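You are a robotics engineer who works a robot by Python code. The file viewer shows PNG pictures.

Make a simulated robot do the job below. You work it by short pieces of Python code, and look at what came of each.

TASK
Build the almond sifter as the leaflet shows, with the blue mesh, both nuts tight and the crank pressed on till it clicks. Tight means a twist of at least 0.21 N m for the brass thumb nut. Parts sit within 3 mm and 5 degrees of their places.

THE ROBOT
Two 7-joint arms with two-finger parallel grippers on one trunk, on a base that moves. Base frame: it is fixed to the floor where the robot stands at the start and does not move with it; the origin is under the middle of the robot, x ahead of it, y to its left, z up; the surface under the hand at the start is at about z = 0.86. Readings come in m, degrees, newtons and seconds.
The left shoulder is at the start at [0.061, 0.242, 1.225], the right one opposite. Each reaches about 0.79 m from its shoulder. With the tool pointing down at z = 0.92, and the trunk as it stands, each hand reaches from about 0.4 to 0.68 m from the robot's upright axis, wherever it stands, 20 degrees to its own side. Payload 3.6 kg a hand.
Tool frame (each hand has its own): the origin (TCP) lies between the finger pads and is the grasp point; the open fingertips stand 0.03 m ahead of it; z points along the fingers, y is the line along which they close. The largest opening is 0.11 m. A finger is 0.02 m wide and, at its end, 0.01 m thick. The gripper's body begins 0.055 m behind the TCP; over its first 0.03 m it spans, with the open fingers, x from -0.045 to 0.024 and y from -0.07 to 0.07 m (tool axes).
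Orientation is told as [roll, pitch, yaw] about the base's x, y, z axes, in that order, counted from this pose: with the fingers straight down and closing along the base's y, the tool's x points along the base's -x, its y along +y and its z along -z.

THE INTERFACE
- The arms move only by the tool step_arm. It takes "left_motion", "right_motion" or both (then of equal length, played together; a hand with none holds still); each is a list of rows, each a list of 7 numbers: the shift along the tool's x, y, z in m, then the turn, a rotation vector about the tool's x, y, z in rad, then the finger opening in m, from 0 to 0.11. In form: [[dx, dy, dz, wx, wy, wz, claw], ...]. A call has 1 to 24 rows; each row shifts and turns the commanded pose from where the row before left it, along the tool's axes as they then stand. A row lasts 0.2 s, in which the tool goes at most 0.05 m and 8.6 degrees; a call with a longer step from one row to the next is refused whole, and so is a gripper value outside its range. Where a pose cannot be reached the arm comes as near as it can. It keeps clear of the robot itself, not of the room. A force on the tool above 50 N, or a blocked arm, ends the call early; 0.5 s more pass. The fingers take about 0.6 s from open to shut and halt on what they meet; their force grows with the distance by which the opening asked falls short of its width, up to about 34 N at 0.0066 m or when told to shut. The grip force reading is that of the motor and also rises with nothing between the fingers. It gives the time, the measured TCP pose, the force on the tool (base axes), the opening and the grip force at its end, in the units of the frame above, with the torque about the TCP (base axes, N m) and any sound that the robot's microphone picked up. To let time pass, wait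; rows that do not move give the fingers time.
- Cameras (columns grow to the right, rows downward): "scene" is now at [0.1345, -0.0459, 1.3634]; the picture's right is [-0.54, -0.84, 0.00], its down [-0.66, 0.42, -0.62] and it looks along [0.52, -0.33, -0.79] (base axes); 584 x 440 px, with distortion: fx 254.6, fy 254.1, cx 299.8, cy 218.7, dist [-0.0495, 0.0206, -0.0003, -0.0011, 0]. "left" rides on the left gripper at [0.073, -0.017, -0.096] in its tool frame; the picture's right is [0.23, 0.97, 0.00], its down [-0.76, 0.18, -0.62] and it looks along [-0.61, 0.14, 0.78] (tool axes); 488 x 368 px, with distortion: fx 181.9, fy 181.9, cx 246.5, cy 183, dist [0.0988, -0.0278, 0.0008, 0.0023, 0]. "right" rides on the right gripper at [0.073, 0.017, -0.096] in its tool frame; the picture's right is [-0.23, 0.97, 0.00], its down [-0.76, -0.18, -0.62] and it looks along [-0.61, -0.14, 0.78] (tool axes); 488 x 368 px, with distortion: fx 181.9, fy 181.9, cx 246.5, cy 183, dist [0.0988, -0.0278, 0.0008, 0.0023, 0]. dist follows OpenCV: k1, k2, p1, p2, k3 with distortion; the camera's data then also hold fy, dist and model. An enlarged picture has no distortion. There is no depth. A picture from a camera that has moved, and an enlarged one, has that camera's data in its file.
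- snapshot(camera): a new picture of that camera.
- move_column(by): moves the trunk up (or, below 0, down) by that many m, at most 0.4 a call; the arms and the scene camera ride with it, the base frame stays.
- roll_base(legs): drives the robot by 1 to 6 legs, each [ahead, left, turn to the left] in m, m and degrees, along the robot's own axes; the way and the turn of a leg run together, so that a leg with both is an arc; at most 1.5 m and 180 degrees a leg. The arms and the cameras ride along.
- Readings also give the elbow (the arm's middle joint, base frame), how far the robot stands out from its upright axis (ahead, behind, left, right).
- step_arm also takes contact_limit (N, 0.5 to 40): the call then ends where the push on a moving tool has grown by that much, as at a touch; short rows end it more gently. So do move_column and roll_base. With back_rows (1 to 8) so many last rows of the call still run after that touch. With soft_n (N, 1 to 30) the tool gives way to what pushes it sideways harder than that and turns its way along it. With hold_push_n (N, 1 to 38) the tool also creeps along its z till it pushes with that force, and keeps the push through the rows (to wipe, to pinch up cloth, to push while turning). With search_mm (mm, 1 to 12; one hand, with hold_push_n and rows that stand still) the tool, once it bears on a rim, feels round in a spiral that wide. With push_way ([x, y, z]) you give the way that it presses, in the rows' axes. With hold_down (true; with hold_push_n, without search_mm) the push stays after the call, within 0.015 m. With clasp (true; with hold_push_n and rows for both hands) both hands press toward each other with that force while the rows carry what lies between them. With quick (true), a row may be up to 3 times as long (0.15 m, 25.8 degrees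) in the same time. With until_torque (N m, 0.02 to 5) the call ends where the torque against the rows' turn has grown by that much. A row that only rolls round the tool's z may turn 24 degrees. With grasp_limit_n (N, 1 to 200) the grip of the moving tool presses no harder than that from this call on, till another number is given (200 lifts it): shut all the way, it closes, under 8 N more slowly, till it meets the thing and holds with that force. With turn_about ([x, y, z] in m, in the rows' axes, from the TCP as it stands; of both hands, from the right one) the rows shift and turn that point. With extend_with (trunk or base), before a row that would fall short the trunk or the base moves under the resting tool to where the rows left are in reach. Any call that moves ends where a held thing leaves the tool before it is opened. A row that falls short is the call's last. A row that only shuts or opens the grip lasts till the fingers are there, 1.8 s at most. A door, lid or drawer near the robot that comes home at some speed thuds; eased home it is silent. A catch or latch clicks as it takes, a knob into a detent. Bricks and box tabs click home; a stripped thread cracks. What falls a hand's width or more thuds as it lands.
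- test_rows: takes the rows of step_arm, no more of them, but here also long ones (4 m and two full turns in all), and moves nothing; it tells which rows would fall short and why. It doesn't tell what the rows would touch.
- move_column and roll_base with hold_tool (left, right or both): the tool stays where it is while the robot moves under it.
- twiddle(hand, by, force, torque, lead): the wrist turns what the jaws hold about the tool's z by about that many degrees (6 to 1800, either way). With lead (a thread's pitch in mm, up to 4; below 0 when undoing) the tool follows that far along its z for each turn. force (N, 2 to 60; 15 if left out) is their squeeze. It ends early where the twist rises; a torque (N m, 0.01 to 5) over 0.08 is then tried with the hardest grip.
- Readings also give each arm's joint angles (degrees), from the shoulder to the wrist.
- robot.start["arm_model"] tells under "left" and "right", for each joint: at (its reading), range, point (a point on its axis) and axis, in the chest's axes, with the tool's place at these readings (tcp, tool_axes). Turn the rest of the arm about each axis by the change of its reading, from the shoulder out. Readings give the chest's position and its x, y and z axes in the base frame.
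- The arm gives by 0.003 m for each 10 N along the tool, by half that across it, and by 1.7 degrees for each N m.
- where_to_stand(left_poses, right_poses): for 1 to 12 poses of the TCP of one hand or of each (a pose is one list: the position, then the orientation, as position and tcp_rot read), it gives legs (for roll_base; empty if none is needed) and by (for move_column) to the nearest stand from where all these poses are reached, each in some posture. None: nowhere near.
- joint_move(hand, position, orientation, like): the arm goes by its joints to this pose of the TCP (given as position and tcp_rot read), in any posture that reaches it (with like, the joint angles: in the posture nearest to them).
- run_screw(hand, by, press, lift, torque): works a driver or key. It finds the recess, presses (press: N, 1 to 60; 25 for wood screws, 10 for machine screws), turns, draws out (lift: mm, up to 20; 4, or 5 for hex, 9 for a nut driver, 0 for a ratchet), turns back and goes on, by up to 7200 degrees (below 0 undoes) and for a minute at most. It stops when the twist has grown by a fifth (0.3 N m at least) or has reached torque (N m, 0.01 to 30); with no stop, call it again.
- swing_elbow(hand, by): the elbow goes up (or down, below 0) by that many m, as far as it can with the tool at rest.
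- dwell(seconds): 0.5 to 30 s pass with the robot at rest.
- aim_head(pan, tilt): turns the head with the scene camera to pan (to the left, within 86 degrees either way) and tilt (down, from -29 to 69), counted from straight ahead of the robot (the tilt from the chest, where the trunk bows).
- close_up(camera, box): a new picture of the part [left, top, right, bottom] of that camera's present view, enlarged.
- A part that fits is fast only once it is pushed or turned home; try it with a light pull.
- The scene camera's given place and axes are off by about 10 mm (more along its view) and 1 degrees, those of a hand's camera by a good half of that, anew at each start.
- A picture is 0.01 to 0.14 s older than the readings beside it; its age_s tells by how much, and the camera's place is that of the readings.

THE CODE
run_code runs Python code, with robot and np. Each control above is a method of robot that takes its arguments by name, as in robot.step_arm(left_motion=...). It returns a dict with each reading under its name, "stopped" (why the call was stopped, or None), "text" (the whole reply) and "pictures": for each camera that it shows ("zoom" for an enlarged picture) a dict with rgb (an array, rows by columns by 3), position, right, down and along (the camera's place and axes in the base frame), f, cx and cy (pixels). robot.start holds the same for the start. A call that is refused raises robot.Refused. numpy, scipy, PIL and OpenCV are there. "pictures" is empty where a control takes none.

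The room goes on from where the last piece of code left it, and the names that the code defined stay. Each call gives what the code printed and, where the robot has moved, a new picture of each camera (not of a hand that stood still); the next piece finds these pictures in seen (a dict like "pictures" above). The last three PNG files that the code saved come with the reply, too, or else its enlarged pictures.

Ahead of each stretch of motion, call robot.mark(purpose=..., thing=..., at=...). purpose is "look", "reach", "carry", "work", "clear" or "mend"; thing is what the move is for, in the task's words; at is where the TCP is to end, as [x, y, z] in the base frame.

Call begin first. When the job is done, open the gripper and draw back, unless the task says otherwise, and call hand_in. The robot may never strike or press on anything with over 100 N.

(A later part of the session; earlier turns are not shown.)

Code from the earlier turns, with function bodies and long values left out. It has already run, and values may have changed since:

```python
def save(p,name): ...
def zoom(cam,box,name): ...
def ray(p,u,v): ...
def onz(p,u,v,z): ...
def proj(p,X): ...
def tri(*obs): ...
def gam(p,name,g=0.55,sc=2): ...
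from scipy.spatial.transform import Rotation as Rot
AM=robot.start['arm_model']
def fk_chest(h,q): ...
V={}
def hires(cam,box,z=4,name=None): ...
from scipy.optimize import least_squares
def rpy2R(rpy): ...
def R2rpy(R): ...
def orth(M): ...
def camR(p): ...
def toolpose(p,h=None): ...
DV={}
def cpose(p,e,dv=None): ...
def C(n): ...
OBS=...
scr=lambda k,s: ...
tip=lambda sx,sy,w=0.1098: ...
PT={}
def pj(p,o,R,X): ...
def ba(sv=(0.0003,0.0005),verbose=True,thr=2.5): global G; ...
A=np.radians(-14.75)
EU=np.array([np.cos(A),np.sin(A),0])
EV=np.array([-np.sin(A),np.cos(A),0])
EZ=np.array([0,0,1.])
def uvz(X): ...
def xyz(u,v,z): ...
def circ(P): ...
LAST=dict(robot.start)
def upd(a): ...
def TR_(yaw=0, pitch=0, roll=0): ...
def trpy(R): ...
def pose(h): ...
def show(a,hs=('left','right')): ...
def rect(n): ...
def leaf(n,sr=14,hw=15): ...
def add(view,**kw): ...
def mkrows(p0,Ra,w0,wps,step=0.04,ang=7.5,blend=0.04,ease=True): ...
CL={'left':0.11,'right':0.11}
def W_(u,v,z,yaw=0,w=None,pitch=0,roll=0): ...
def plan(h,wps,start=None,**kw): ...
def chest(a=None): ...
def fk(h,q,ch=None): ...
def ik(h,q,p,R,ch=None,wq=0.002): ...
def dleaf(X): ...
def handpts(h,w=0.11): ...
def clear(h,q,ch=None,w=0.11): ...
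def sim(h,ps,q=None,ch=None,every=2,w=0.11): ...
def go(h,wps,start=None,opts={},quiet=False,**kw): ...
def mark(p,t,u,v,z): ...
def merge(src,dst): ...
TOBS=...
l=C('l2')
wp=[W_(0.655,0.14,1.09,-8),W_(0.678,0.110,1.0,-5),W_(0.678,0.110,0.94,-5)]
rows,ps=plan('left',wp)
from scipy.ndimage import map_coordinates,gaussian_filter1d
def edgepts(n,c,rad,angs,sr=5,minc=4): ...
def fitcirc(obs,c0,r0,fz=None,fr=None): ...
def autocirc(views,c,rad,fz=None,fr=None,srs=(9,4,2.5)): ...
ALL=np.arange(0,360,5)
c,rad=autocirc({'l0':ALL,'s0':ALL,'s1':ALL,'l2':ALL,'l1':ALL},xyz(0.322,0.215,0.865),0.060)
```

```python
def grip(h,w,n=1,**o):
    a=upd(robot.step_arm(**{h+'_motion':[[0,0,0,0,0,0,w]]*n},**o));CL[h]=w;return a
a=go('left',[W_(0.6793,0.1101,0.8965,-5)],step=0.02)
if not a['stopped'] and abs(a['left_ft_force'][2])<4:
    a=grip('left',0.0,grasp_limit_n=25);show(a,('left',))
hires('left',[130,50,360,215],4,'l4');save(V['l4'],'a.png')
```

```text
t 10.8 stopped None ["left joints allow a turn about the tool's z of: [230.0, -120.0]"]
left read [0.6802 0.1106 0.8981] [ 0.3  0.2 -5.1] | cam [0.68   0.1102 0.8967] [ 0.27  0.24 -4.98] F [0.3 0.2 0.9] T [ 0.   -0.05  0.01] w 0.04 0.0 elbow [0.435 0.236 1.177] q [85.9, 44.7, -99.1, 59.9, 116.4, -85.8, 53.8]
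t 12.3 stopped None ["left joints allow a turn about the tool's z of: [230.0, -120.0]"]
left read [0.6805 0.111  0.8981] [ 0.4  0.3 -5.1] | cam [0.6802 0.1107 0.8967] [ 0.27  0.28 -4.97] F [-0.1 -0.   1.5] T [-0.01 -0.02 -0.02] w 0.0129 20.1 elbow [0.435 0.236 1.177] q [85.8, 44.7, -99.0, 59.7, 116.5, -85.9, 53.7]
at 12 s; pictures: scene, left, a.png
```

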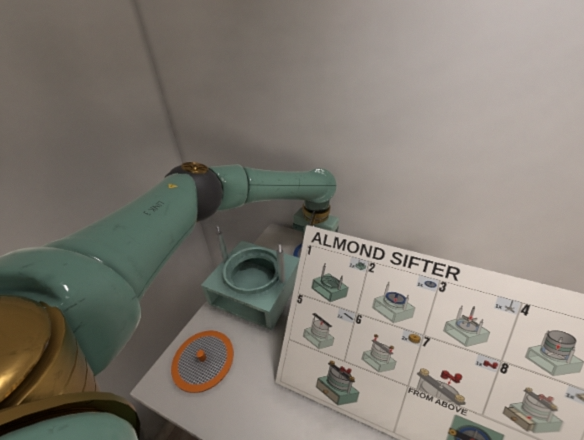

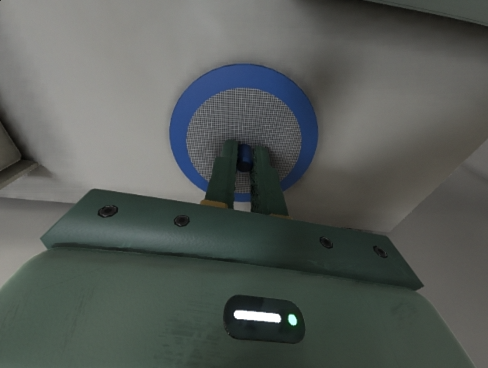

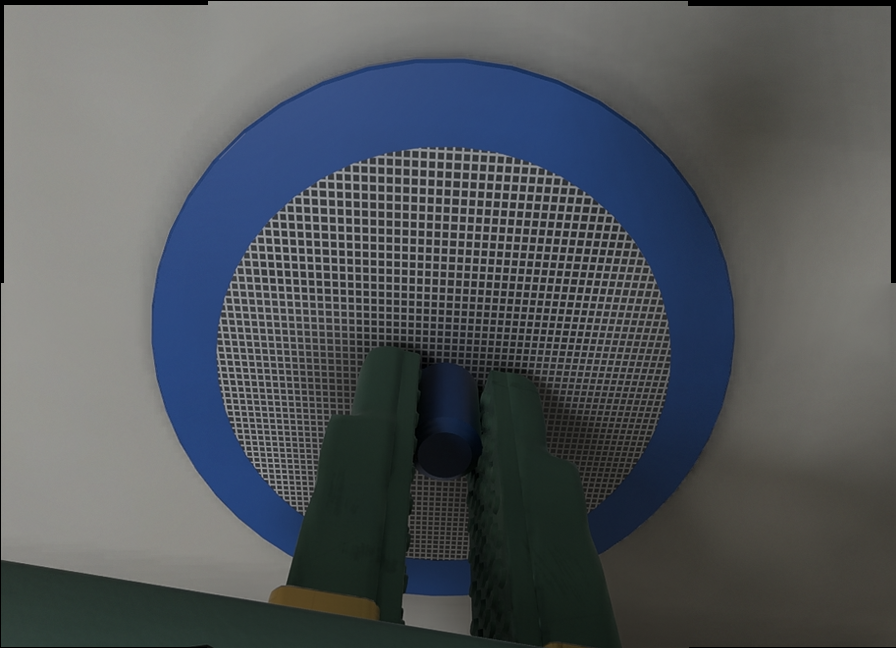

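```python
c,rad=autocirc({'l3':ALL,'l4':ALL,'l2':ALL},xyz(0.679,0.110,0.863),0.0465)
c,rad=autocirc({'l4':ALL},c,rad,fz=0.863)
t,R=pose('left');meshoff=R.T@(c-t);meshax=R.T@EZ;print(meshoff,meshax)
HC=xyz(0.5062,0.1996,0)
mark('carry','blue mesh',0.506,0.2,0.971)
Rg=TR_(-45);tg=uvz(HC+0.962*EZ-Rg@meshoff)
a=go('left',[W_(0.675,0.113,1.0,-10),W_(0.61,0.2,1.02,-28),W_(*tg,-45)],step=0.03,blend=0.03)
hires('left',[60,0,440,215],4,'l5');save(V['l5'],'a.png')
hires('scene',[200,200,310,320],6,'s5');save(V['s5'],'b.png')
```

```text
circle [0.6794 0.1105 0.8632] 0.04604 0.28 163
circle [0.6795 0.1112 0.863 ] 0.04605 0.25 58
[0.0006 0.0003 0.0337] [ 0.0049  0.0047 -1.    ]
t 15.2 stopped None ["left joints allow a turn about the tool's z of: [200.0, -130.0]"]
left read [0.5075 0.2    0.9955] [ -0.2   0.  -44.9] | cam [0.5065 0.1997 0.9957] [ -0.3    0.07 -44.78] F [-0.2  0.3 -0.4] T [-0.01 -0.01  0.02] w 0.0129 20.8 elbow [0.298 0.399 1.22 ] q [95.5, 85.1, -96.2, 116.0, 117.9, -100.4, 35.5]
at 15 s; pictures: scene, left, a.png, b.png
```

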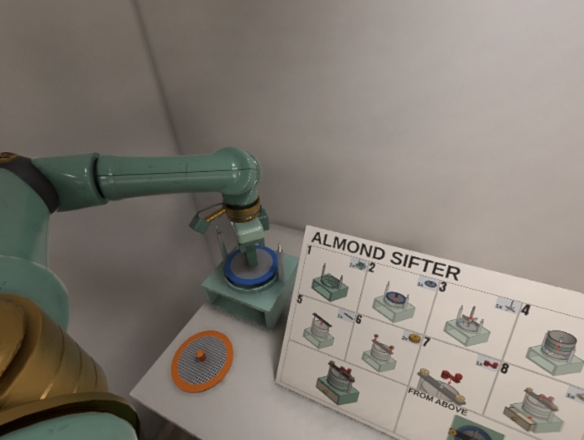

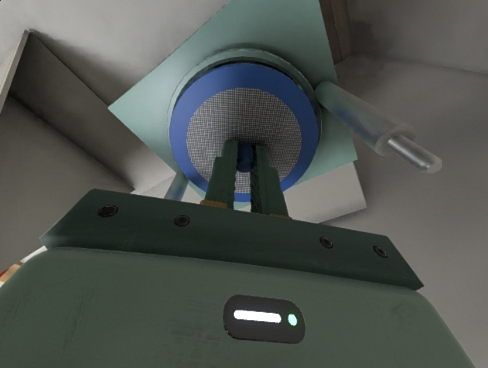

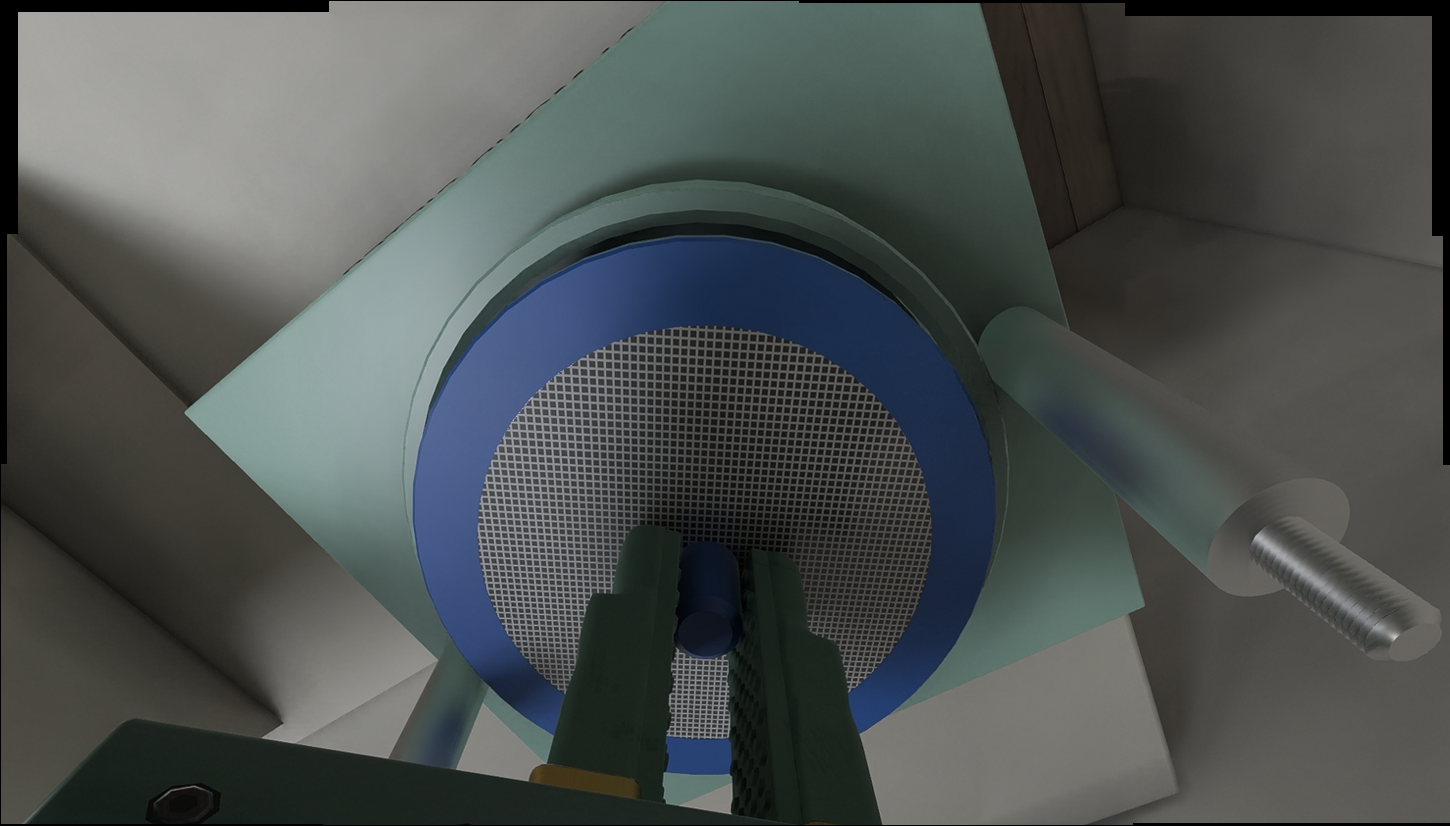

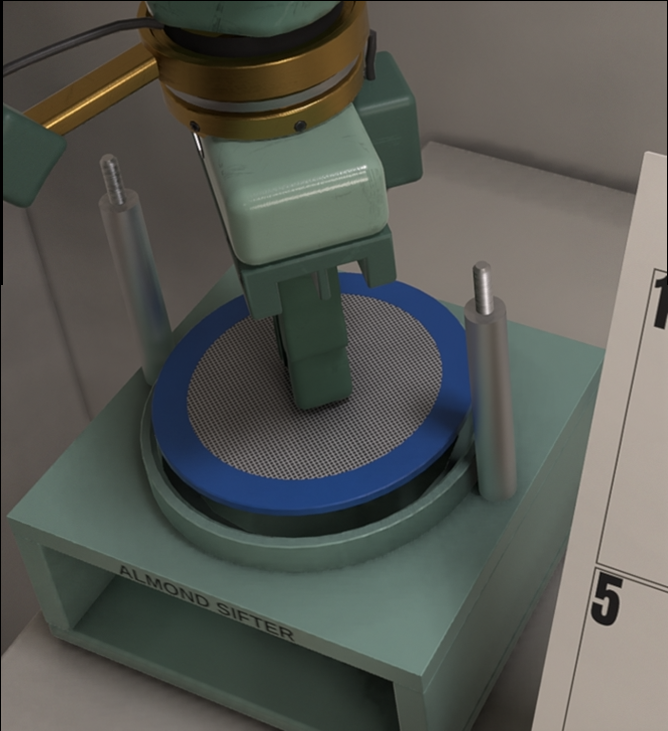

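```python
add('l5',hTFR=(185,412),hTBL=(1145,606),studL=(1415,643),postL=(1279,538))
add('s5',hTFR=(423,679),hTFL=(8,516),studL=(108,159),studR=(482,266),postL=(119,200),postR=(485,309),hoTL=(41,545),hoBL=(74,627),hoTR=(394,682))
ba()
for n in ['hTFR','hTFL','hTBL','hTBR','studL','studR','postL','postR','bpeg']: print(n,uvz(PT[n]))
c,rad=autocirc({'l5':ALL,'s5':ALL},xyz(0.506,0.2,0.962),0.046)
c2,rad2=autocirc({'l5':np.arange(55,215,4),'s5':np.arange(130,260,4),'l2':ALL,'s0':ALL},xyz(0.506,0.2,0.948),0.0655,srs=(5,3,2))
```

```text
rms 0.7632846911855029 [(('hBFR', 's1'), array([1.3, 2.7])), (('opeg', 's1'), array([-0.3,  3.3])), (('studL', 's0'), array([-0.9, -3.1])), (('hoTL', 's0'), array([2.6, 1.3])), (('hoTL', 's5'), array([-0.5, -3.4])), (('hoBL', 's1'), array([ 2. , -2.1]))]
scene [-4.3 -4.9 21. ] [-0.67  0.58  0.99] +- [0.4 0.7 0.9] [0.06 0.05 0.04]
left [ 0.9  3.7 -3.8] [ 0.08  0.6  -0.17] +- [0.2 0.6 0.9] [0.07 0.05 0.04]
right [ 2.4  0.8 -0.2] [0.03 0.21 0.21] +- [0.2 0.6 0.9] [0.08 0.05 0.05]
G [ 0.0236  0.025   0.0456 -0.0628  0.0096  0.0554  0.0301]
hTFR [0.4268 0.1153 0.9334]
hTFL [0.4268 0.2844 0.935 ]
hTBL [0.5856 0.284  0.935 ]
hTBR [0.5872 0.1162 0.9335]
studL [0.5054 0.2729 1.0449]
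studR [0.506  0.1258 1.0435]
postL [0.5064 0.2738 1.024 ]
postR [0.505  0.1255 1.0256]
bpeg [0.6796 0.1102 0.885 ]
circle [0.5059 0.1999 0.9614] 0.04646 0.21 121
circle [0.5061 0.1997 0.9488] 0.0656 0.22 200
at 15 s; pictures: none, as the robot has not moved
```

```python
def rel(h,du=0,dv=0,dz=0,w=None,opts={},step=0.02,**kw):
    t,R=pose(h);return go(h,[(t+xyz(du,dv,dz),R,w)],start=(t,R),opts=opts,step=step,**kw)
def down(h,ds,**o):
    t,R=pose(h);rows=[[*map(float,R.T@(-d*EZ)),0,0,0,CL[h]] for d in ds]
    a=upd(robot.step_arm(**{h+'_motion':rows},**o));show(a,(h,));return a
a=down('left',[0.005]*3+[0.003]*2+[0.001]*5,contact_limit=3)
hires('left',[100,20,380,215],4,'l6');save(V['l6'],'a.png')
hires('scene',[200,200,310,320],6,'s6');save(V['s6'],'b.png')
```

```text
t 17.4 stopped stopped in row 9 (left hand): the force on the tool changed by as much as was asked; the commanded pose now lies on the row's line, as far along as the tool got ["left joints allow a turn about the tool's z of: [200.0, -130.0]", "stopped in row 9 (left hand): the force on the tool changed by as much as was asked; the commanded pose now lies on the row's line, as far along as the tool got"]
left read [0.5064 0.1991 0.9747] [ -0.1   0.1 -44.9] | cam [0.5082 0.1983 0.9733] [ -0.12   0.21 -44.81] F [-1.5 -0.7  1. ] T [ 0.06 -0.   -0.02] w 0.0129 20.4 elbow [0.301 0.395 1.216] q [92.6, 84.3, -97.4, 115.2, 113.9, -95.8, 34.0]
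at 17 s; pictures: scene, left, a.png, b.png
```

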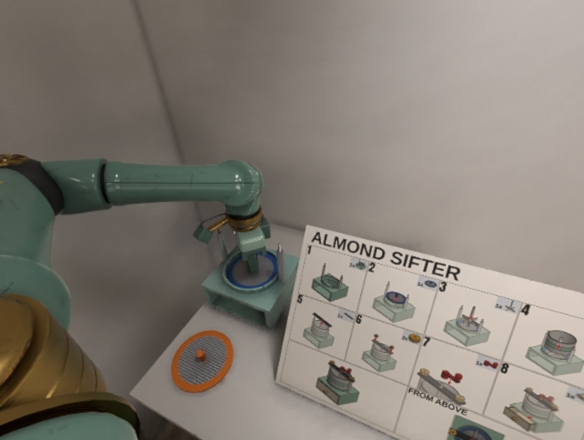

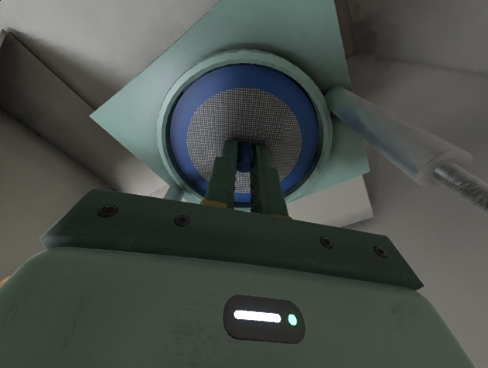

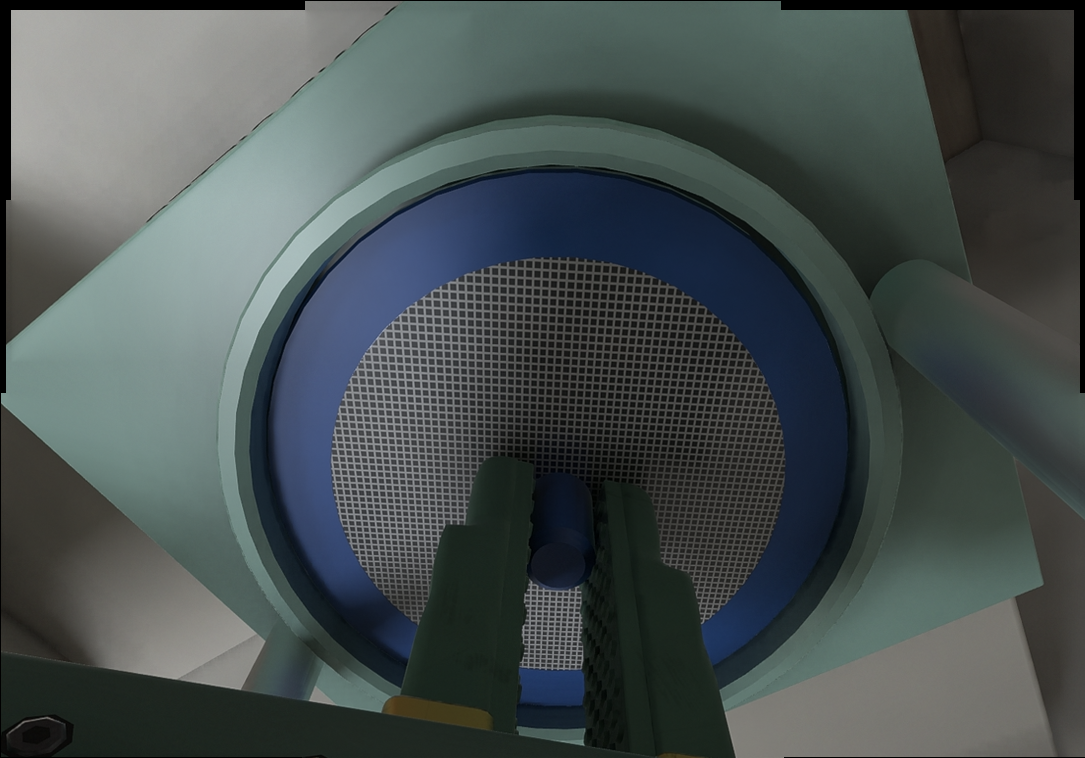

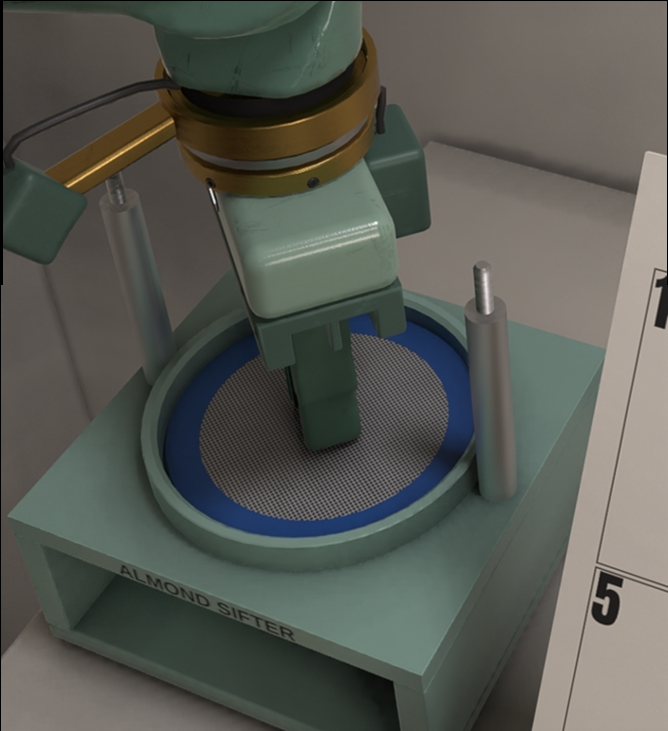

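```python
c2,rad2=autocirc({'l6':np.arange(20,250,4)},xyz(0.506,0.2,0.9488),0.0656,fz=0.9488,srs=(8,4,2))
c2,rad2=autocirc({'l5':np.arange(55,215,4)},xyz(0.506,0.2,0.9488),0.0656,fz=0.9488,srs=(8,4,2))
c,rad=autocirc({'l6':ALL,'s6':ALL},xyz(0.507,0.199,0.939),0.046)
c,rad=autocirc({'s6':ALL},xyz(0.507,0.199,0.939),0.046,fz=0.939)
c,rad=autocirc({'l6':ALL},xyz(0.507,0.199,0.939),0.046,fz=0.939)
print(uvz(onz(C('l6'),1044,584,0.935)),uvz(onz(C('l5'),1145,606,0.935)))
print(uvz(fk('left',LAST['left_joint angles'])[0]),LAST['chest position'])
for v in DV: print(v,(DV[v][:3]*1000).round(2),np.degrees(DV[v][3:]).round(3))
```

```text
circle [0.5072 0.2    0.9488] 0.06502 0.13 52
circle [0.505  0.2008 0.9488] 0.06429 0.17 40
circle [0.5075 0.1991 0.938 ] 0.04612 0.32 121
circle [0.5064 0.1996 0.939 ] 0.04684 0.11 63
circle [0.508  0.1987 0.939 ] 0.04612 0.24 58
[0.587  0.2837 0.935 ] [0.5854 0.284  0.935 ]
[0.507  0.1993 0.9736] [0.0272, -0.1105, 1.2264]
l0 [ 0.05 -0.08  0.02] [-0.012 -0.01  -0.014]
r0 [-0.31 -0.45 -0.31] [-0.037  0.03   0.012]
s0 [ 0.06 -0.01 -0.18] [-0.004  0.008 -0.01 ]
l1 [-0.29  0.49  0.07] [ 0.04   0.01  -0.009]
r1 [0.43 0.01 0.31] [ 0.007 -0.057 -0.012]
s1 [-0.19 -0.14  0.26] [-0.008 -0.002  0.009]
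l2 [ 0.37 -0.    0.45] [-0.018 -0.014  0.044]
l2b [ 0.31 -0.07  0.22] [-0.015 -0.011  0.033]
l3 [-0.12  0.25 -0.07] [0.006 0.004 0.003]
l3b [-0.11  0.17 -0.07] [0.004 0.004 0.002]
l5 [ 0.02 -0.28 -0.32] [ 0.006 -0.003 -0.011]
s5 [ 0.11  0.11 -0.08] [ 0.014 -0.     0.001]
at 17 s; pictures: none, as the robot has not moved
```

```python
def standch(u,v,hd,dz=0,tilt=6.53,cx=0.0412):
    Rz=Rot.from_euler('z',np.radians(hd)+A).as_matrix()
    return xyz(u,v,1.2268+dz)+Rz@np.array([cx,0,0]),Rz@Rot.from_euler('y',tilt,degrees=True).as_matrix()
def simsum(h,q,ch,legs,w=0.04):
    for nm,wps in legs:
        t,R,_=fk(h,q,ch);rows,ps=plan(h,wps,start=(t,R),step=0.06,ang=12);worst={};em=0
        for p,Rr in ps:
            q,e=ik(h,q,p,Rr,ch);em=max(em,e)
            for k,v in clear(h,q,ch,w).items(): worst[k]=min(worst.get(k,9),round(float(v),3))
        print(nm.ljust(8),round(em,2),q.round(0),uvz(fk(h,q,ch)[2][3]).round(2),list(worst.values()))
    return q
legs=[('rotor',[W_(0.6,-0.36,1.2,30),W_(0.641,-0.328,1.1,30),W_(0.641,-0.328,0.97,30)]),
('->house',[W_(0.641,-0.328,1.1,30),W_(0.64,0.15,1.12,50),W_(0.506,0.2,1.12,60),W_(0.506,0.2,1.05,60)]),
('hopper',[W_(0.5,0.2,1.19,60),W_(0.35,-0.45,1.19,0),W_(0.368,-0.5,0.94,-90)]),
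('->house',[W_(0.35,-0.5,1.24,-70),W_(0.55,-0.15,1.24,-30),W_(0.506,0.258,1.22,0),W_(0.506,0.258,1.02,0)]),
('bar',[W_(0.506,0.2,1.19,20),W_(0.62,-0.45,1.19,0),W_(0.653,-0.466,0.91,0)]),
('->house',[W_(0.62,-0.45,1.19,0),W_(0.506,0.2,1.19,90),W_(0.506,0.2,1.06,90)]),
('nut',[W_(0.506,0.2,1.19,70),W_(0.55,-0.15,1.19,30),W_(0.46,-0.5,1.19,0),W_(0.45,-0.5,0.9,0)]),
('->house',[W_(0.46,-0.5,1.19,0),W_(0.55,-0.15,1.19,30),W_(0.506,0.274,1.19,70),W_(0.506,0.274,1.06,70)]),
('drawer',[W_(0.506,0.2,1.19,70),W_(0.66,-0.2,1.19,0),W_(0.68,-0.2,0.92,0)])]
for st in [(0.005,-0.08,40,0.05),(0.005,-0.08,40,0.15,4,0.03)]:
    print(st);simsum('right',LAST['right_joint angles'],standch(*st),legs)
```

```text
(0.005, -0.08, 40, 0.05)
rotor    0.0 [ 30.  96. -51.  91. 116. -74.  27.] [ 0.42 -0.46  1.29] [0.15, 0.064, 0.103, 0.049, 0.06]
->house  0.0 [  74.   14.  -57.   71.  110. -136.   77.] [ 0.46 -0.08  1.17] [-0.0, 0.007, 0.093, 0.049, 0.053]
hopper   5.1 [  22.  124. -108.  120.  163.   -2.   48.] [ 0.35 -0.47  1.42] [0.017, 0.024, 0.102, 0.037, 0.187]
->house  12.76 [-65. 146.  57.  98. 114. -53. 112.] [ 0.51 -0.17  1.35] [0.158, 0.071, 0.023, 0.004, 0.158]
bar      5.15 [  -1.   51.   41.   66.   82. -119.   35.] [ 0.37 -0.42  1.09] [0.055, 0.032, 0.047, 0.015, 0.072]
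->house  7.33 [-65. 146.  62.  96. 121. -68.  25.] [ 0.51 -0.17  1.35] [0.066, 0.039, 0.036, 0.023, 0.075]
nut      4.24 [ -11.   15.   78.  105.   87. -153.   37.] [ 0.21 -0.37  0.99] [0.12, 0.072, 0.062, 0.032, 0.153]
->house  12.91 [-65. 146.  62.  96. 117. -58.  43.] [ 0.51 -0.17  1.35] [0.131, 0.092, 0.05, 0.017, 0.153]
drawer   4.41 [-65. 119.  25.  78. 129. -54.  56.] [ 0.5  -0.33  1.3 ] [0.115, 0.084, 0.075, 0.046, 0.045]
(0.005, -0.08, 40, 0.15, 4, 0.03)
rotor    0.0 [ 28.  82. -57.  79. 107. -66.  23.] [ 0.43 -0.44  1.32] [0.167, 0.073, 0.103, 0.049, 0.06]
->house  0.0 [  67.   12.  -65.   60.   95. -112.   58.] [ 0.44 -0.08  1.25] [0.078, 0.073, 0.093, 0.049, 0.053]
hopper   3.95 [  29.  105. -117.  108.  163.    6.   48.] [ 0.37 -0.49  1.42] [0.088, 0.094, 0.103, 0.037, 0.187]
->house  4.77 [  78.  -11. -100.   13.  119.  -87.   91.] [0.36 0.02 1.29] [0.152, 0.109, 0.116, 0.06, 0.158]
bar      0.0 [  62.   72. -130.   42.  163.  -49.   -2.] [ 0.45 -0.4   1.3 ] [0.128, 0.077, 0.132, 0.05, 0.072]
->house  0.0 [  74.   15.  -78.   61.  103. -105.   28.] [ 0.46 -0.08  1.28] [0.103, 0.092, 0.096, 0.038, 0.075]
nut      0.0 [ 133.  146. -138.   90.   80.  -83.   28.] [ 0.18 -0.49  1.2 ] [0.118, 0.096, 0.093, 0.038, 0.153]
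->house  0.27 [ 81. -13. -86.  11. 108. -94.  23.] [0.36 0.03 1.31] [0.173, 0.098, 0.093, 0.037, 0.153]
drawer   11.58 [ 60.  33. -63.   3. 106. -82.  29.] [ 0.47 -0.19  1.23] [0.055, 0.041, 0.168, 0.116, -0.072]
at 17 s; pictures: none, as the robot has not moved
```

```python
def swivel(h,P):
    s_,e,w=P[1],P[3],P[5];ax=(w-s_)/np.linalg.norm(w-s_);up=EZ-ax*(ax@EZ);up/=np.linalg.norm(up);out=np.cross(ax,up)*(1 if h=='right' else -1)
    d=e-s_;return np.degrees(np.arctan2(d@out,d@up))
def _rot(a,th):
    K=np.array([[0,-a[2],a[1]],[a[2],0,-a[0]],[-a[1],a[0],0]]);return np.eye(3)+np.sin(th)*K+(1-np.cos(th))*K@K
_M={h:(np.array(AM[h]['point']),np.array(AM[h]['axis'])/np.linalg.norm(AM[h]['axis'],axis=1)[:,None],np.array(AM[h]['at']),np.array(AM[h]['tcp']),orth(np.array(AM[h]['tool_axes']).T)) for h in AM}
def fk_chest(h,q):
    Pp,Ax,at,tcp,Rt=_M[h];R=np.eye(3);t=np.zeros(3);pts=np.empty((7,3));th=np.radians(np.asarray(q)-at)
    for i in range(7):
        p=Pp[i];pts[i]=R@p+t;Ri=_rot(Ax[i],th[i]);t=R@(p-Ri@p)+t;R=R@Ri
    return R@tcp+t,R@Rt,pts
def iksw(h,q,p,R,sw,ch):
    def f(x):
        t,Rr,P=fk(h,x,ch);return np.r_[(t-p)*100,(Rr-R).ravel()*14,(swivel(h,P)-sw)*0.1]
    so=least_squares(f,q,method='lm',max_nfev=300);q=(so.x+180)%360-180;return q,np.linalg.norm(so.fun)
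def table(h,ch,keys,sws=(0,25,50,75,100)):
    rg=np.array(AM[h]['range'])
    for nm,(p,R,_) in keys.items():
        print(nm)
        for sw in sws:
            for q0 in ([60,60,-80,80,120,-90,40],[30,110,-70,110,130,-50,0],[80,10,-80,50,110,-100,40]):
                q,e=iksw(h,q0,p,R,sw,ch)
                if e<0.05 and q[3]>0 and q[5]<0 and -60<q[1]<175: break
            mg=np.minimum(q-rg[:,0],rg[:,1]-q).min();c=clear(h,q,ch,0.04)
            print('   ',sw,'ERR' if e>0.05 else '',q.round(0),'margin',round(mg),'clr',round(min(c['up'],c['fore']),3))
            if e>0.05: break
keys=dict(rotor=W_(0.641,-0.328,0.97,30),houseHi=W_(0.506,0.2,1.19,60),houseLo=W_(0.448,0.2,1.02,90),farnut=W_(0.506,0.274,1.06,70),hop=W_(0.368,-0.5,0.94,-90),hop2=W_(0.31,-0.558,0.94,0),hopHi=W_(0.35,-0.52,1.2,0),mid=W_(0.56,-0.15,1.2,30),bar=W_(0.653,-0.466,0.905,0),nut=W_(0.45,-0.5,0.9,0),drawer=W_(0.68,-0.2,0.92,0),drIn=W_(0.3,0.14,0.93,0))
table('right',standch(0.005,-0.07,40,0.15,4,0.03),keys)
```

```text
rotor
    0  [ 113.   52.  165.   78. -173.  -28.  -36.] margin -18 clr 0.103
    25  [ 117.   67. -178.   78.  141.  -36.   -2.] margin -31 clr 0.099
    50  [  98.   81. -140.   78.  117.  -53.   15.] margin 7 clr 0.087
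    75  [  4.  78. -28.  78. 103. -72.  22.] margin 61 clr 0.065
    100  [ -6.  64.   2.  78.  93. -92.  25.] margin 60 clr 0.034
houseHi
    0  [ 129.  -11. -172.   71. -163.  -63.   11.] margin -25 clr 0.244
    25  [ 125.    2. -152.   71.  168.  -68.   30.] margin -5 clr 0.244
    50  [ 116.   12. -130.   71.  147.  -80.   47.] margin 17 clr 0.24
    75  [ 103.   19. -105.   71.  132.  -98.   60.] margin 32 clr 0.224
    100  [  89.   19.  -80.   71.  122. -119.   71.] margin 42 clr 0.174
houseLo
    0  [ 111.  -19. -174.   72. -170.  -39.  -21.] margin -27 clr 0.119
    25  [ 107.   -5. -155.   72.  152.  -45.    6.] margin -8 clr 0.118
    50  [  99.    6. -134.   72.  128.  -60.   23.] margin 13 clr 0.109
    75  [  87.   14. -111.   72.  112.  -78.   32.] margin 36 clr 0.092
    100  [ 72.  16. -86.  72. 100. -98.  37.] margin 39 clr 0.069
farnut
    0  [  94.  -18. -180.   25. -159.  -76.   10.] margin -33 clr 0.159
    25  [  93.  -13. -156.   25.  175.  -78.   16.] margin -11 clr 0.154
    50  [  90.   -9. -132.   25.  151.  -82.   23.] margin 13 clr 0.147
    75  [  85.   -6. -108.   25.  128.  -89.   28.] margin 17 clr 0.138
    100  [ 80.  -6. -84.  25. 107. -96.  31.] margin 17 clr 0.129
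hop
    0  [  36.  106. -123.  106.    1.   -3. -148.] margin 24 clr 0.131
    25  [  73.  119. -142.  106.   81.  -24.  128.] margin 5 clr 0.131
    50  [  93.  135. -142.  106.   83.  -47.  122.] margin 5 clr 0.131
    75  [ 109.  149. -136.  106.   83.  -70.  119.] margin -2 clr 0.131
    100  [ 125.  162. -126.  106.   81.  -92.  116.] margin -15 clr 0.131
hop2
    0  [  62.  115. -151.  100. -179.   -3.  -71.] margin -15 clr 0.208
    25  [  79.  131. -148.  100.   96.  -23.   10.] margin -1 clr 0.208
    50  [  94.  146. -141.  100.   90.  -47.   12.] margin 1 clr 0.208
    75  [ 108.  159. -131.  100.   87.  -69.   11.] margin -12 clr 0.208
    100  [ 124.  170. -118.  100.   83.  -91.    9.] margin -23 clr 0.208
hopHi
    0  [  11.  152. -105.  124. -172.  -31.  -55.] margin -8 clr 0.294
    25  [  34.  157. -102.  124.  145.  -42.  -11.] margin -10 clr 0.294
    50  [ 57. 160. -97. 124. 129. -65.  13.] margin -13 clr 0.294
    75  [ 79. 161. -91. 124. 126. -92.  29.] margin -14 clr 0.294
    100  [ 102.  161.  -85.  124.  132. -125.   46.] margin -14 clr 0.294
mid
    0  [ 154.   15.  155.  116. -171.  -36.   -9.] margin -8 clr 0.228
    25  [161.  34. 167. 116. 150. -46.  29.] margin -20 clr 0.228
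    50  [165.  55. 179. 116. 133. -67.  53.] margin -32 clr 0.228
    75  [-24. 105.  22. 116. 127. -93.  69.] margin 28 clr 0.228
    100  [  51.   80.  -40.  116.  130. -124.   86.] margin 28 clr 0.175
bar
    0  [  67.   66. -155.   37. -167.  -49.  -15.] margin -8 clr 0.065
    25  [  53.   71. -118.   37.  162.  -52.   -3.] margin 2 clr 0.065
    50  [ 29.  72. -71.  37. 135. -59.   7.] margin 29 clr 0.061
    75  [ 11.  67. -31.  37. 113. -68.  13.] margin 35 clr 0.053
    100  [  6.  60.  -3.  37.  93. -78.  15.] margin 35 clr 0.04
nut
    0  [ -22.   95.  -64.   88. -178.   -7.  -46.] margin -14 clr 0.095
    25  [  86.  104. -153.   88.  106.  -23.   22.] margin -6 clr 0.096
    50  [ 106.  119. -153.   88.   93.  -44.   28.] margin -6 clr 0.096
    75  [ 121.  134. -146.   88.   87.  -65.   28.] margin 1 clr 0.096
    100  [ 134.  147. -136.   88.   80.  -85.   25.] margin 0 clr 0.096
drawer
    0  [  93.   37. -180.   59. -171.  -35.   12.] margin -33 clr 0.099
    25  [  90.   49. -155.   59.  150.  -40.   35.] margin -8 clr 0.095
    50  [  77.   58. -123.   59.  123.  -53.   50.] margin 24 clr 0.082
    75  [ 54.  60. -81.  59. 105. -68.  57.] margin 57 clr 0.056
    100  [ 35.  55. -43.  59.  90. -83.  59.] margin 57 clr 0.021
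drIn
    0  [ 106.  -34. -173.   93. -178.   -8.   76.] margin -26 clr 0.131
    25  [ 101.  -17. -157.   93.  108.  -24.  143.] margin -10 clr 0.131
    50  [  92.   -2. -141.   93.   96.  -46.  151.] margin 6 clr 0.119
    75  [  79.   10. -122.   93.   89.  -68.  152.] margin 20 clr 0.091
    100  [  63.   16. -100.   93.   84.  -89.  151.] margin 21 clr 0.048
at 17 s; pictures: none, as the robot has not moved
```

```python
LOG=[]
def pose(h,full=False):
    p=dict(robot.snapshot(camera=h)['pictures'][h]);p['cam']=h;t1,R1=toolpose(p)
    t2,R2=np.array(LAST[h+'_position']),rpy2R(LAST[h+'_tcp_rot']);t3,R3,_=fk(h,LAST[h+'_joint angles'])
    if not LOG or not any(e[0]==h and np.allclose(e[1],t1) for e in LOG[-3:]): LOG.append((h,t1,R1,t2,R2,t3,R3,LAST[h+'_joint angles']))
    if full: return (t1,R1),(t2,R2),(t3,R3)
    return (t1+t2)/2,orth(R1+R2)
def show(a,hs=('left','right')):
    print('t',a['t'],[ln for ln in a['text'].split('\n') if not ln.startswith(('left_','right_','t:','trunk','robot x','stands','chest','head'))])
    for h in hs:
        ps=pose(h,True)
        print(h,'cam/read/fk',*[f"{uvz(t)}{trpy(R).round(1)}" for t,R in ps]);print('   F',uvz(np.array(a[h+'_ft_force'])).round(1),'T',uvz(np.array(a[h+'_ft_torque'])).round(2),'w',a[h+'_grip_width'],a[h+'_finger_force'],'elbow',uvz(np.array(a[h+'_elbow'])).round(3),'q',a[h+'_joint angles'])
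def go(h,wps,start=None,opts={},quiet=False,pre=[],post=[],**kw):
    if pre: CL[h]=pre[-1]
    rows,ps=plan(h,wps,start,**kw);rows=[[0,0,0,0,0,0,w] for w in pre]+rows+[[0,0,0,0,0,0,w] for w in post]
    for i in range(0,len(rows),24):
        a=upd(robot.step_arm(**{h+'_motion':rows[i:i+24]},**opts));CL[h]=rows[min(i+23,len(rows)-1)][6]
        if a['stopped']: break
    if not quiet: show(a,(h,))
    return a
wp=[W_(0.507,0.199,1.10,-45),W_(0.40,0.12,1.12,-55,0.11,-10),W_(0.385,-0.02,1.13,-65,0.11,-22)]
rows,ps=plan('left',wp);sim('left',ps);print(robot.test_rows(left_motion=rows)['text'])
```

```text
0 [0.507 0.199 0.992] 0.0 [  95.   85.  -96.  116.  117. -100.   36.] elb [0.3  0.4  1.22] {'up': 0.282, 'fore': 0.101, 'wr': 0.087, 'hand': 0.056, 'wall': 0.186}
2 [0.507 0.199 1.065] 0.0 [ 103.   85.  -91.  116.  132. -116.   44.] elb [0.3  0.4  1.23] {'up': 0.283, 'fore': 0.142, 'wr': 0.097, 'hand': 0.055, 'wall': 0.187}
4 [0.477 0.176 1.106] 0.0 [ 108.   87.  -88.  124.  140. -122.   51.] elb [0.29 0.4  1.24] {'up': 0.286, 'fore': 0.163, 'wr': 0.101, 'hand': 0.064, 'wall': 0.218}
6 [0.42  0.133 1.116] 0.0 [ 111.   89.  -85.  138.  141. -116.   55.] elb [0.28 0.41 1.24] {'up': 0.289, 'fore': 0.173, 'wr': 0.103, 'hand': 0.081, 'wall': 0.277}
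8 [0.395 0.071 1.124] 0.69 [ 115.   80.  -87.  143.  138. -106.   57.] elb [0.32 0.39 1.25] {'up': 0.28, 'fore': 0.173, 'wr': 0.101, 'hand': 0.028, 'wall': 0.298}
10 [ 0.387 -0.002  1.129] 0.94 [121.  67. -95. 143. 128. -91.  58.] elb [0.37 0.34 1.28] {'up': 0.26, 'fore': 0.173, 'wr': 0.106, 'hand': 0.014, 'wall': 0.307}
11 [ 0.385 -0.02   1.13 ] 0.84 [124.  63. -98. 143. 125. -86.  58.] elb [0.37 0.33 1.3 ] {'up': 0.256, 'fore': 0.175, 'wr': 0.109, 'hand': 0.017, 'wall': 0.311}
left hand would fall short: row 9, 10 (row 9: joint 4 at its end (1 is at the shoulder); short by 0.024 m and 3.0 degrees; the last pose is in reach with the trunk moved by -0.05 m; with extend_with the robot looks for a place from which the rows are in reach)
at 17 s; pictures: scene
```

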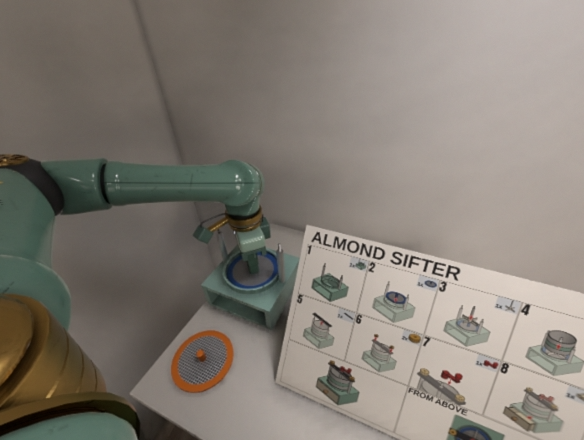

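```python
wp=[W_(0.507,0.199,1.11,-45),W_(0.41,0.15,1.16,-45,0.11),W_(0.375,-0.11,1.16,-50,0.11)]
CL['left']=0.035
rows,ps=plan('left',wp);sim('left',ps);tx=robot.test_rows(left_motion=rows)['text'];print(tx)
if tx.startswith('every'):
    mark('clear','blue mesh',0.375,-0.11,1.16)
    a=go('left',wp,pre=[0.035])
    hires('scene',[200,200,310,320],6,'s7');save(V['s7'],'b.png')
```

```text
0 [0.507 0.199 0.994] 0.0 [  95.   85.  -96.  116.  118. -100.   36.] elb [0.3  0.4  1.22] {'up': 0.282, 'fore': 0.102, 'wr': 0.087, 'hand': 0.055, 'wall': 0.186}
2 [0.507 0.199 1.074] 0.0 [ 104.   85.  -91.  116.  134. -118.   45.] elb [0.3  0.4  1.23] {'up': 0.283, 'fore': 0.148, 'wr': 0.1, 'hand': 0.055, 'wall': 0.187}
4 [0.472 0.181 1.128] 0.0 [ 112.   85.  -88.  122.  149. -132.   60.] elb [0.3  0.4  1.24] {'up': 0.285, 'fore': 0.181, 'wr': 0.116, 'hand': 0.074, 'wall': 0.222}
6 [0.415 0.142 1.156] 0.0 [ 119.   82.  -86.  133.  162. -136.   78.] elb [0.31 0.39 1.25] {'up': 0.284, 'fore': 0.2, 'wr': 0.129, 'hand': 0.103, 'wall': 0.278}
8 [0.399 0.068 1.16 ] 0.0 [ 119.   68.  -85.  135.  159. -127.   86.] elb [0.36 0.35 1.28] {'up': 0.262, 'fore': 0.193, 'wr': 0.122, 'hand': 0.055, 'wall': 0.294}
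10 [ 0.388 -0.011  1.16 ] 0.0 [ 117.   51.  -85.  131.  154. -120.   93.] elb [0.41 0.27 1.3 ] {'up': 0.22, 'fore': 0.183, 'wr': 0.128, 'hand': 0.041, 'wall': 0.305}
12 [ 0.378 -0.09   1.16 ] 0.0 [ 116.   35.  -85.  123.  151. -116.   97.] elb [0.44 0.19 1.32] {'up': 0.179, 'fore': 0.171, 'wr': 0.134, 'hand': 0.05, 'wall': 0.315}
13 [ 0.375 -0.11   1.16 ] 0.0 [ 116.   31.  -85.  121.  150. -115.   98.] elb [0.44 0.17 1.32] {'up': 0.171, 'fore': 0.169, 'wr': 0.136, 'hand': 0.052, 'wall': 0.317}
every row is in reach
t 21.1 ["left joints allow a turn about the tool's z of: [300.0, -120.0]"]
left cam/read/fk [ 0.3751 -0.109   1.1579][ -0.    0.1 -49.9] [ 0.3751 -0.1097  1.1594][  0.   0. -50.] [ 0.3753 -0.1097  1.1593][ -0.   -0.1 -49.8]
   F [ 0.5 -0.4  0.1] T [ 0.01 -0.02  0.01] w 0.1099 0.0 elbow [0.444 0.17  1.316] q [115.1, 31.3, -84.3, 121.0, 150.2, -116.2, 98.7]
at 21 s; pictures: scene, left, b.png
```

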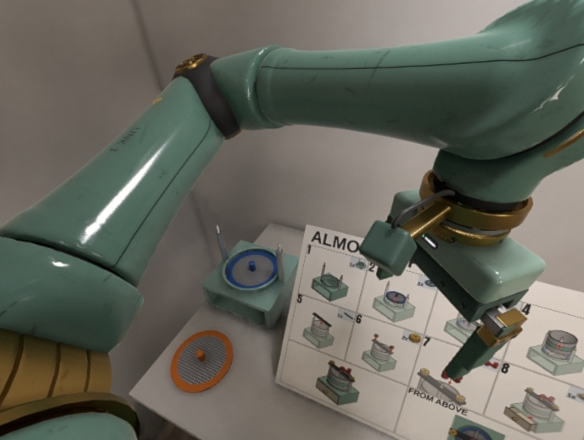

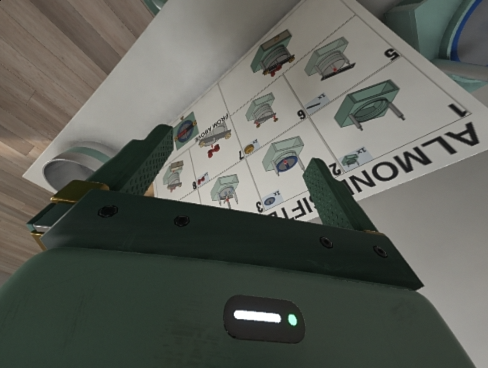

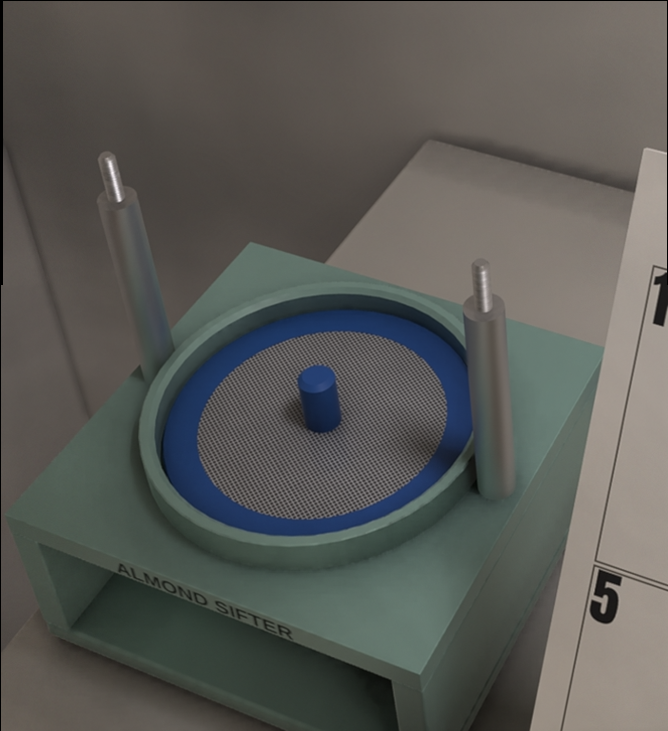

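```python
hires('left',[130,0,488,230],4,'l7');leaf('l7')
mark('reach','rotor',0.641,-0.328,0.97)
a=upd(robot.move_column(by=0.15));print(a['stopped'],a['chest position'],a['chest axes'],a['stands out'])
a=upd(robot.roll_base(legs=[[-0.006,0.026,61]]));print(a['text'])
print(uvz(np.r_[a['robot x, y, heading'][:2],0]));show(a)
```

```text
l7 26 [-0.5779  3.4589]
None [0.0033, -0.0949, 1.3759] [[0.8373, -0.5457, -0.0321], [0.546, 0.8378, 0.0002], [0.0268, -0.0177, 0.9995]] [0.403, 0.31, 0.435, 0.541]
t: 26.7
left_position: [0.2503, 0.1827, 1.3102]
left_tcp_rot: [0.1, -0.2, -3.2]
left_ft_force: [0.6, -0.2, 0.1]
left_ft_torque: [-0.01, -0.01, 0.0]
left_grip_width: 0.1099
left_finger_force: 0.0
left_joint angles: [125.4, 29.4, -103.5, 115.5, 147.8, -98.0, 78.9]
left_elbow: [0.055, 0.3907, 1.5291]
right_position: [0.4753, -0.3192, 1.3887]
right_tcp_rot: [-0.1, -0.1, 28.4]
right_ft_force: [-0.1, 0.8, 0.2]
right_ft_torque: [-0.02, 0.01, 0.0]
right_grip_width: 0.1098
right_finger_force: 0.1
right_joint angles: [13.2, 133.2, -7.4, 107.0, 164.0, -101.8, 39.0]
right_elbow: [0.2291, -0.4664, 1.5893]
trunk travel left (down, up): [-0.489, 0.274]
robot x, y, heading: [-0.0125, -0.0585, 28.5]
stands out: [0.402, 0.303, 0.434, 0.542]
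chest position: [-0.0033, -0.0574, 1.3748]
chest axes: [[0.8797, 0.4744, -0.0317], [-0.4747, 0.8802, 0.0005], [0.0281, 0.0146, 0.9995]]
head pan, tilt: [42.0, 36.1]
[ 0.0028 -0.0598  0.    ]
t 26.7 []
left cam/read/fk [0.1964 0.2389 1.3095][ 0.  -0.1 11.6] [0.1955 0.2404 1.3102][ 0.1 -0.2 11.6] [0.1933 0.2391 1.3088][ 0.1 -0.2 11.5]
   F [ 0.6 -0.   0.1] T [-0.01 -0.01  0.  ] w 0.1099 0.0 elbow [-0.046  0.392  1.529] q [125.4, 29.4, -103.5, 115.5, 147.8, -98.0, 78.9]
right cam/read/fk [ 0.5399 -0.1869  1.3896][ 0.1  0.1 43.3] [ 0.5409 -0.1877  1.3887][-0.1 -0.1 43.1] [ 0.5382 -0.1875  1.3884][-0.1 -0.  43.1]
   F [-0.3  0.7  0.2] T [-0.02  0.    0.  ] w 0.1098 0.1 elbow [ 0.34  -0.393  1.589] q [13.2, 133.2, -7.4, 107.0, 164.0, -101.8, 39.0]
at 27 s; pictures: scene, right, left, 266_zoom.png, 267_zoom.png, 268_zoom.png
```

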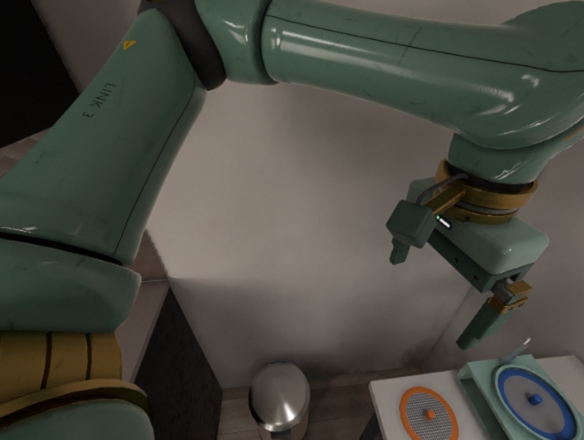

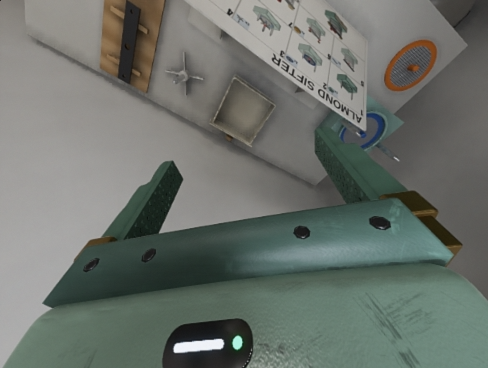

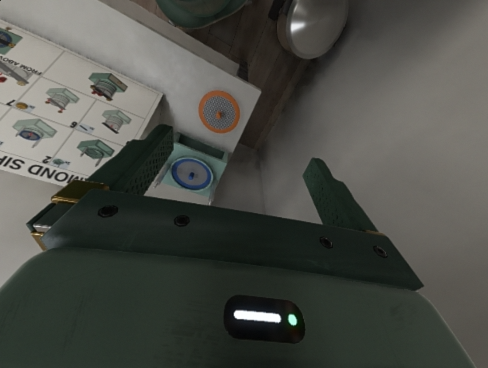

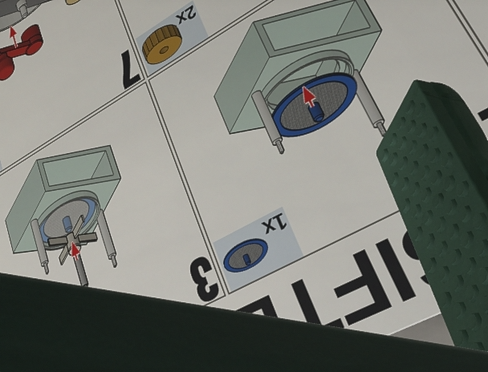

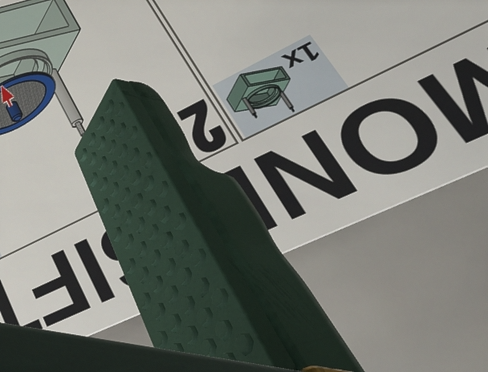

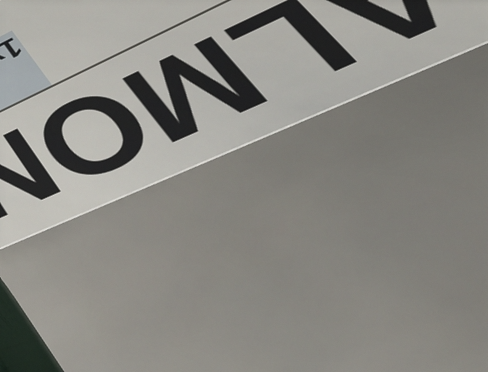

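```python
a=upd(robot.aim_head(pan=-40,tilt=46))
hires('right',[90,0,450,170],5,'r8');leaf('r8')
hires('left',[0,10,250,210],5,'l8');leaf('l8')
hires('scene',[120,130,584,400],4,'s8');leaf('s8')
for k,n in (('r8','a'),('l8','b'),('s8','c')): save(V[k],n+'.png')
```

```text
r8 18 [-5.2908  8.7286]
l8 18 [-2.0793  1.4553]
s8 35 [-1.2039  2.755 ]
at 29 s; pictures: scene, a.png, b.png, c.png
```

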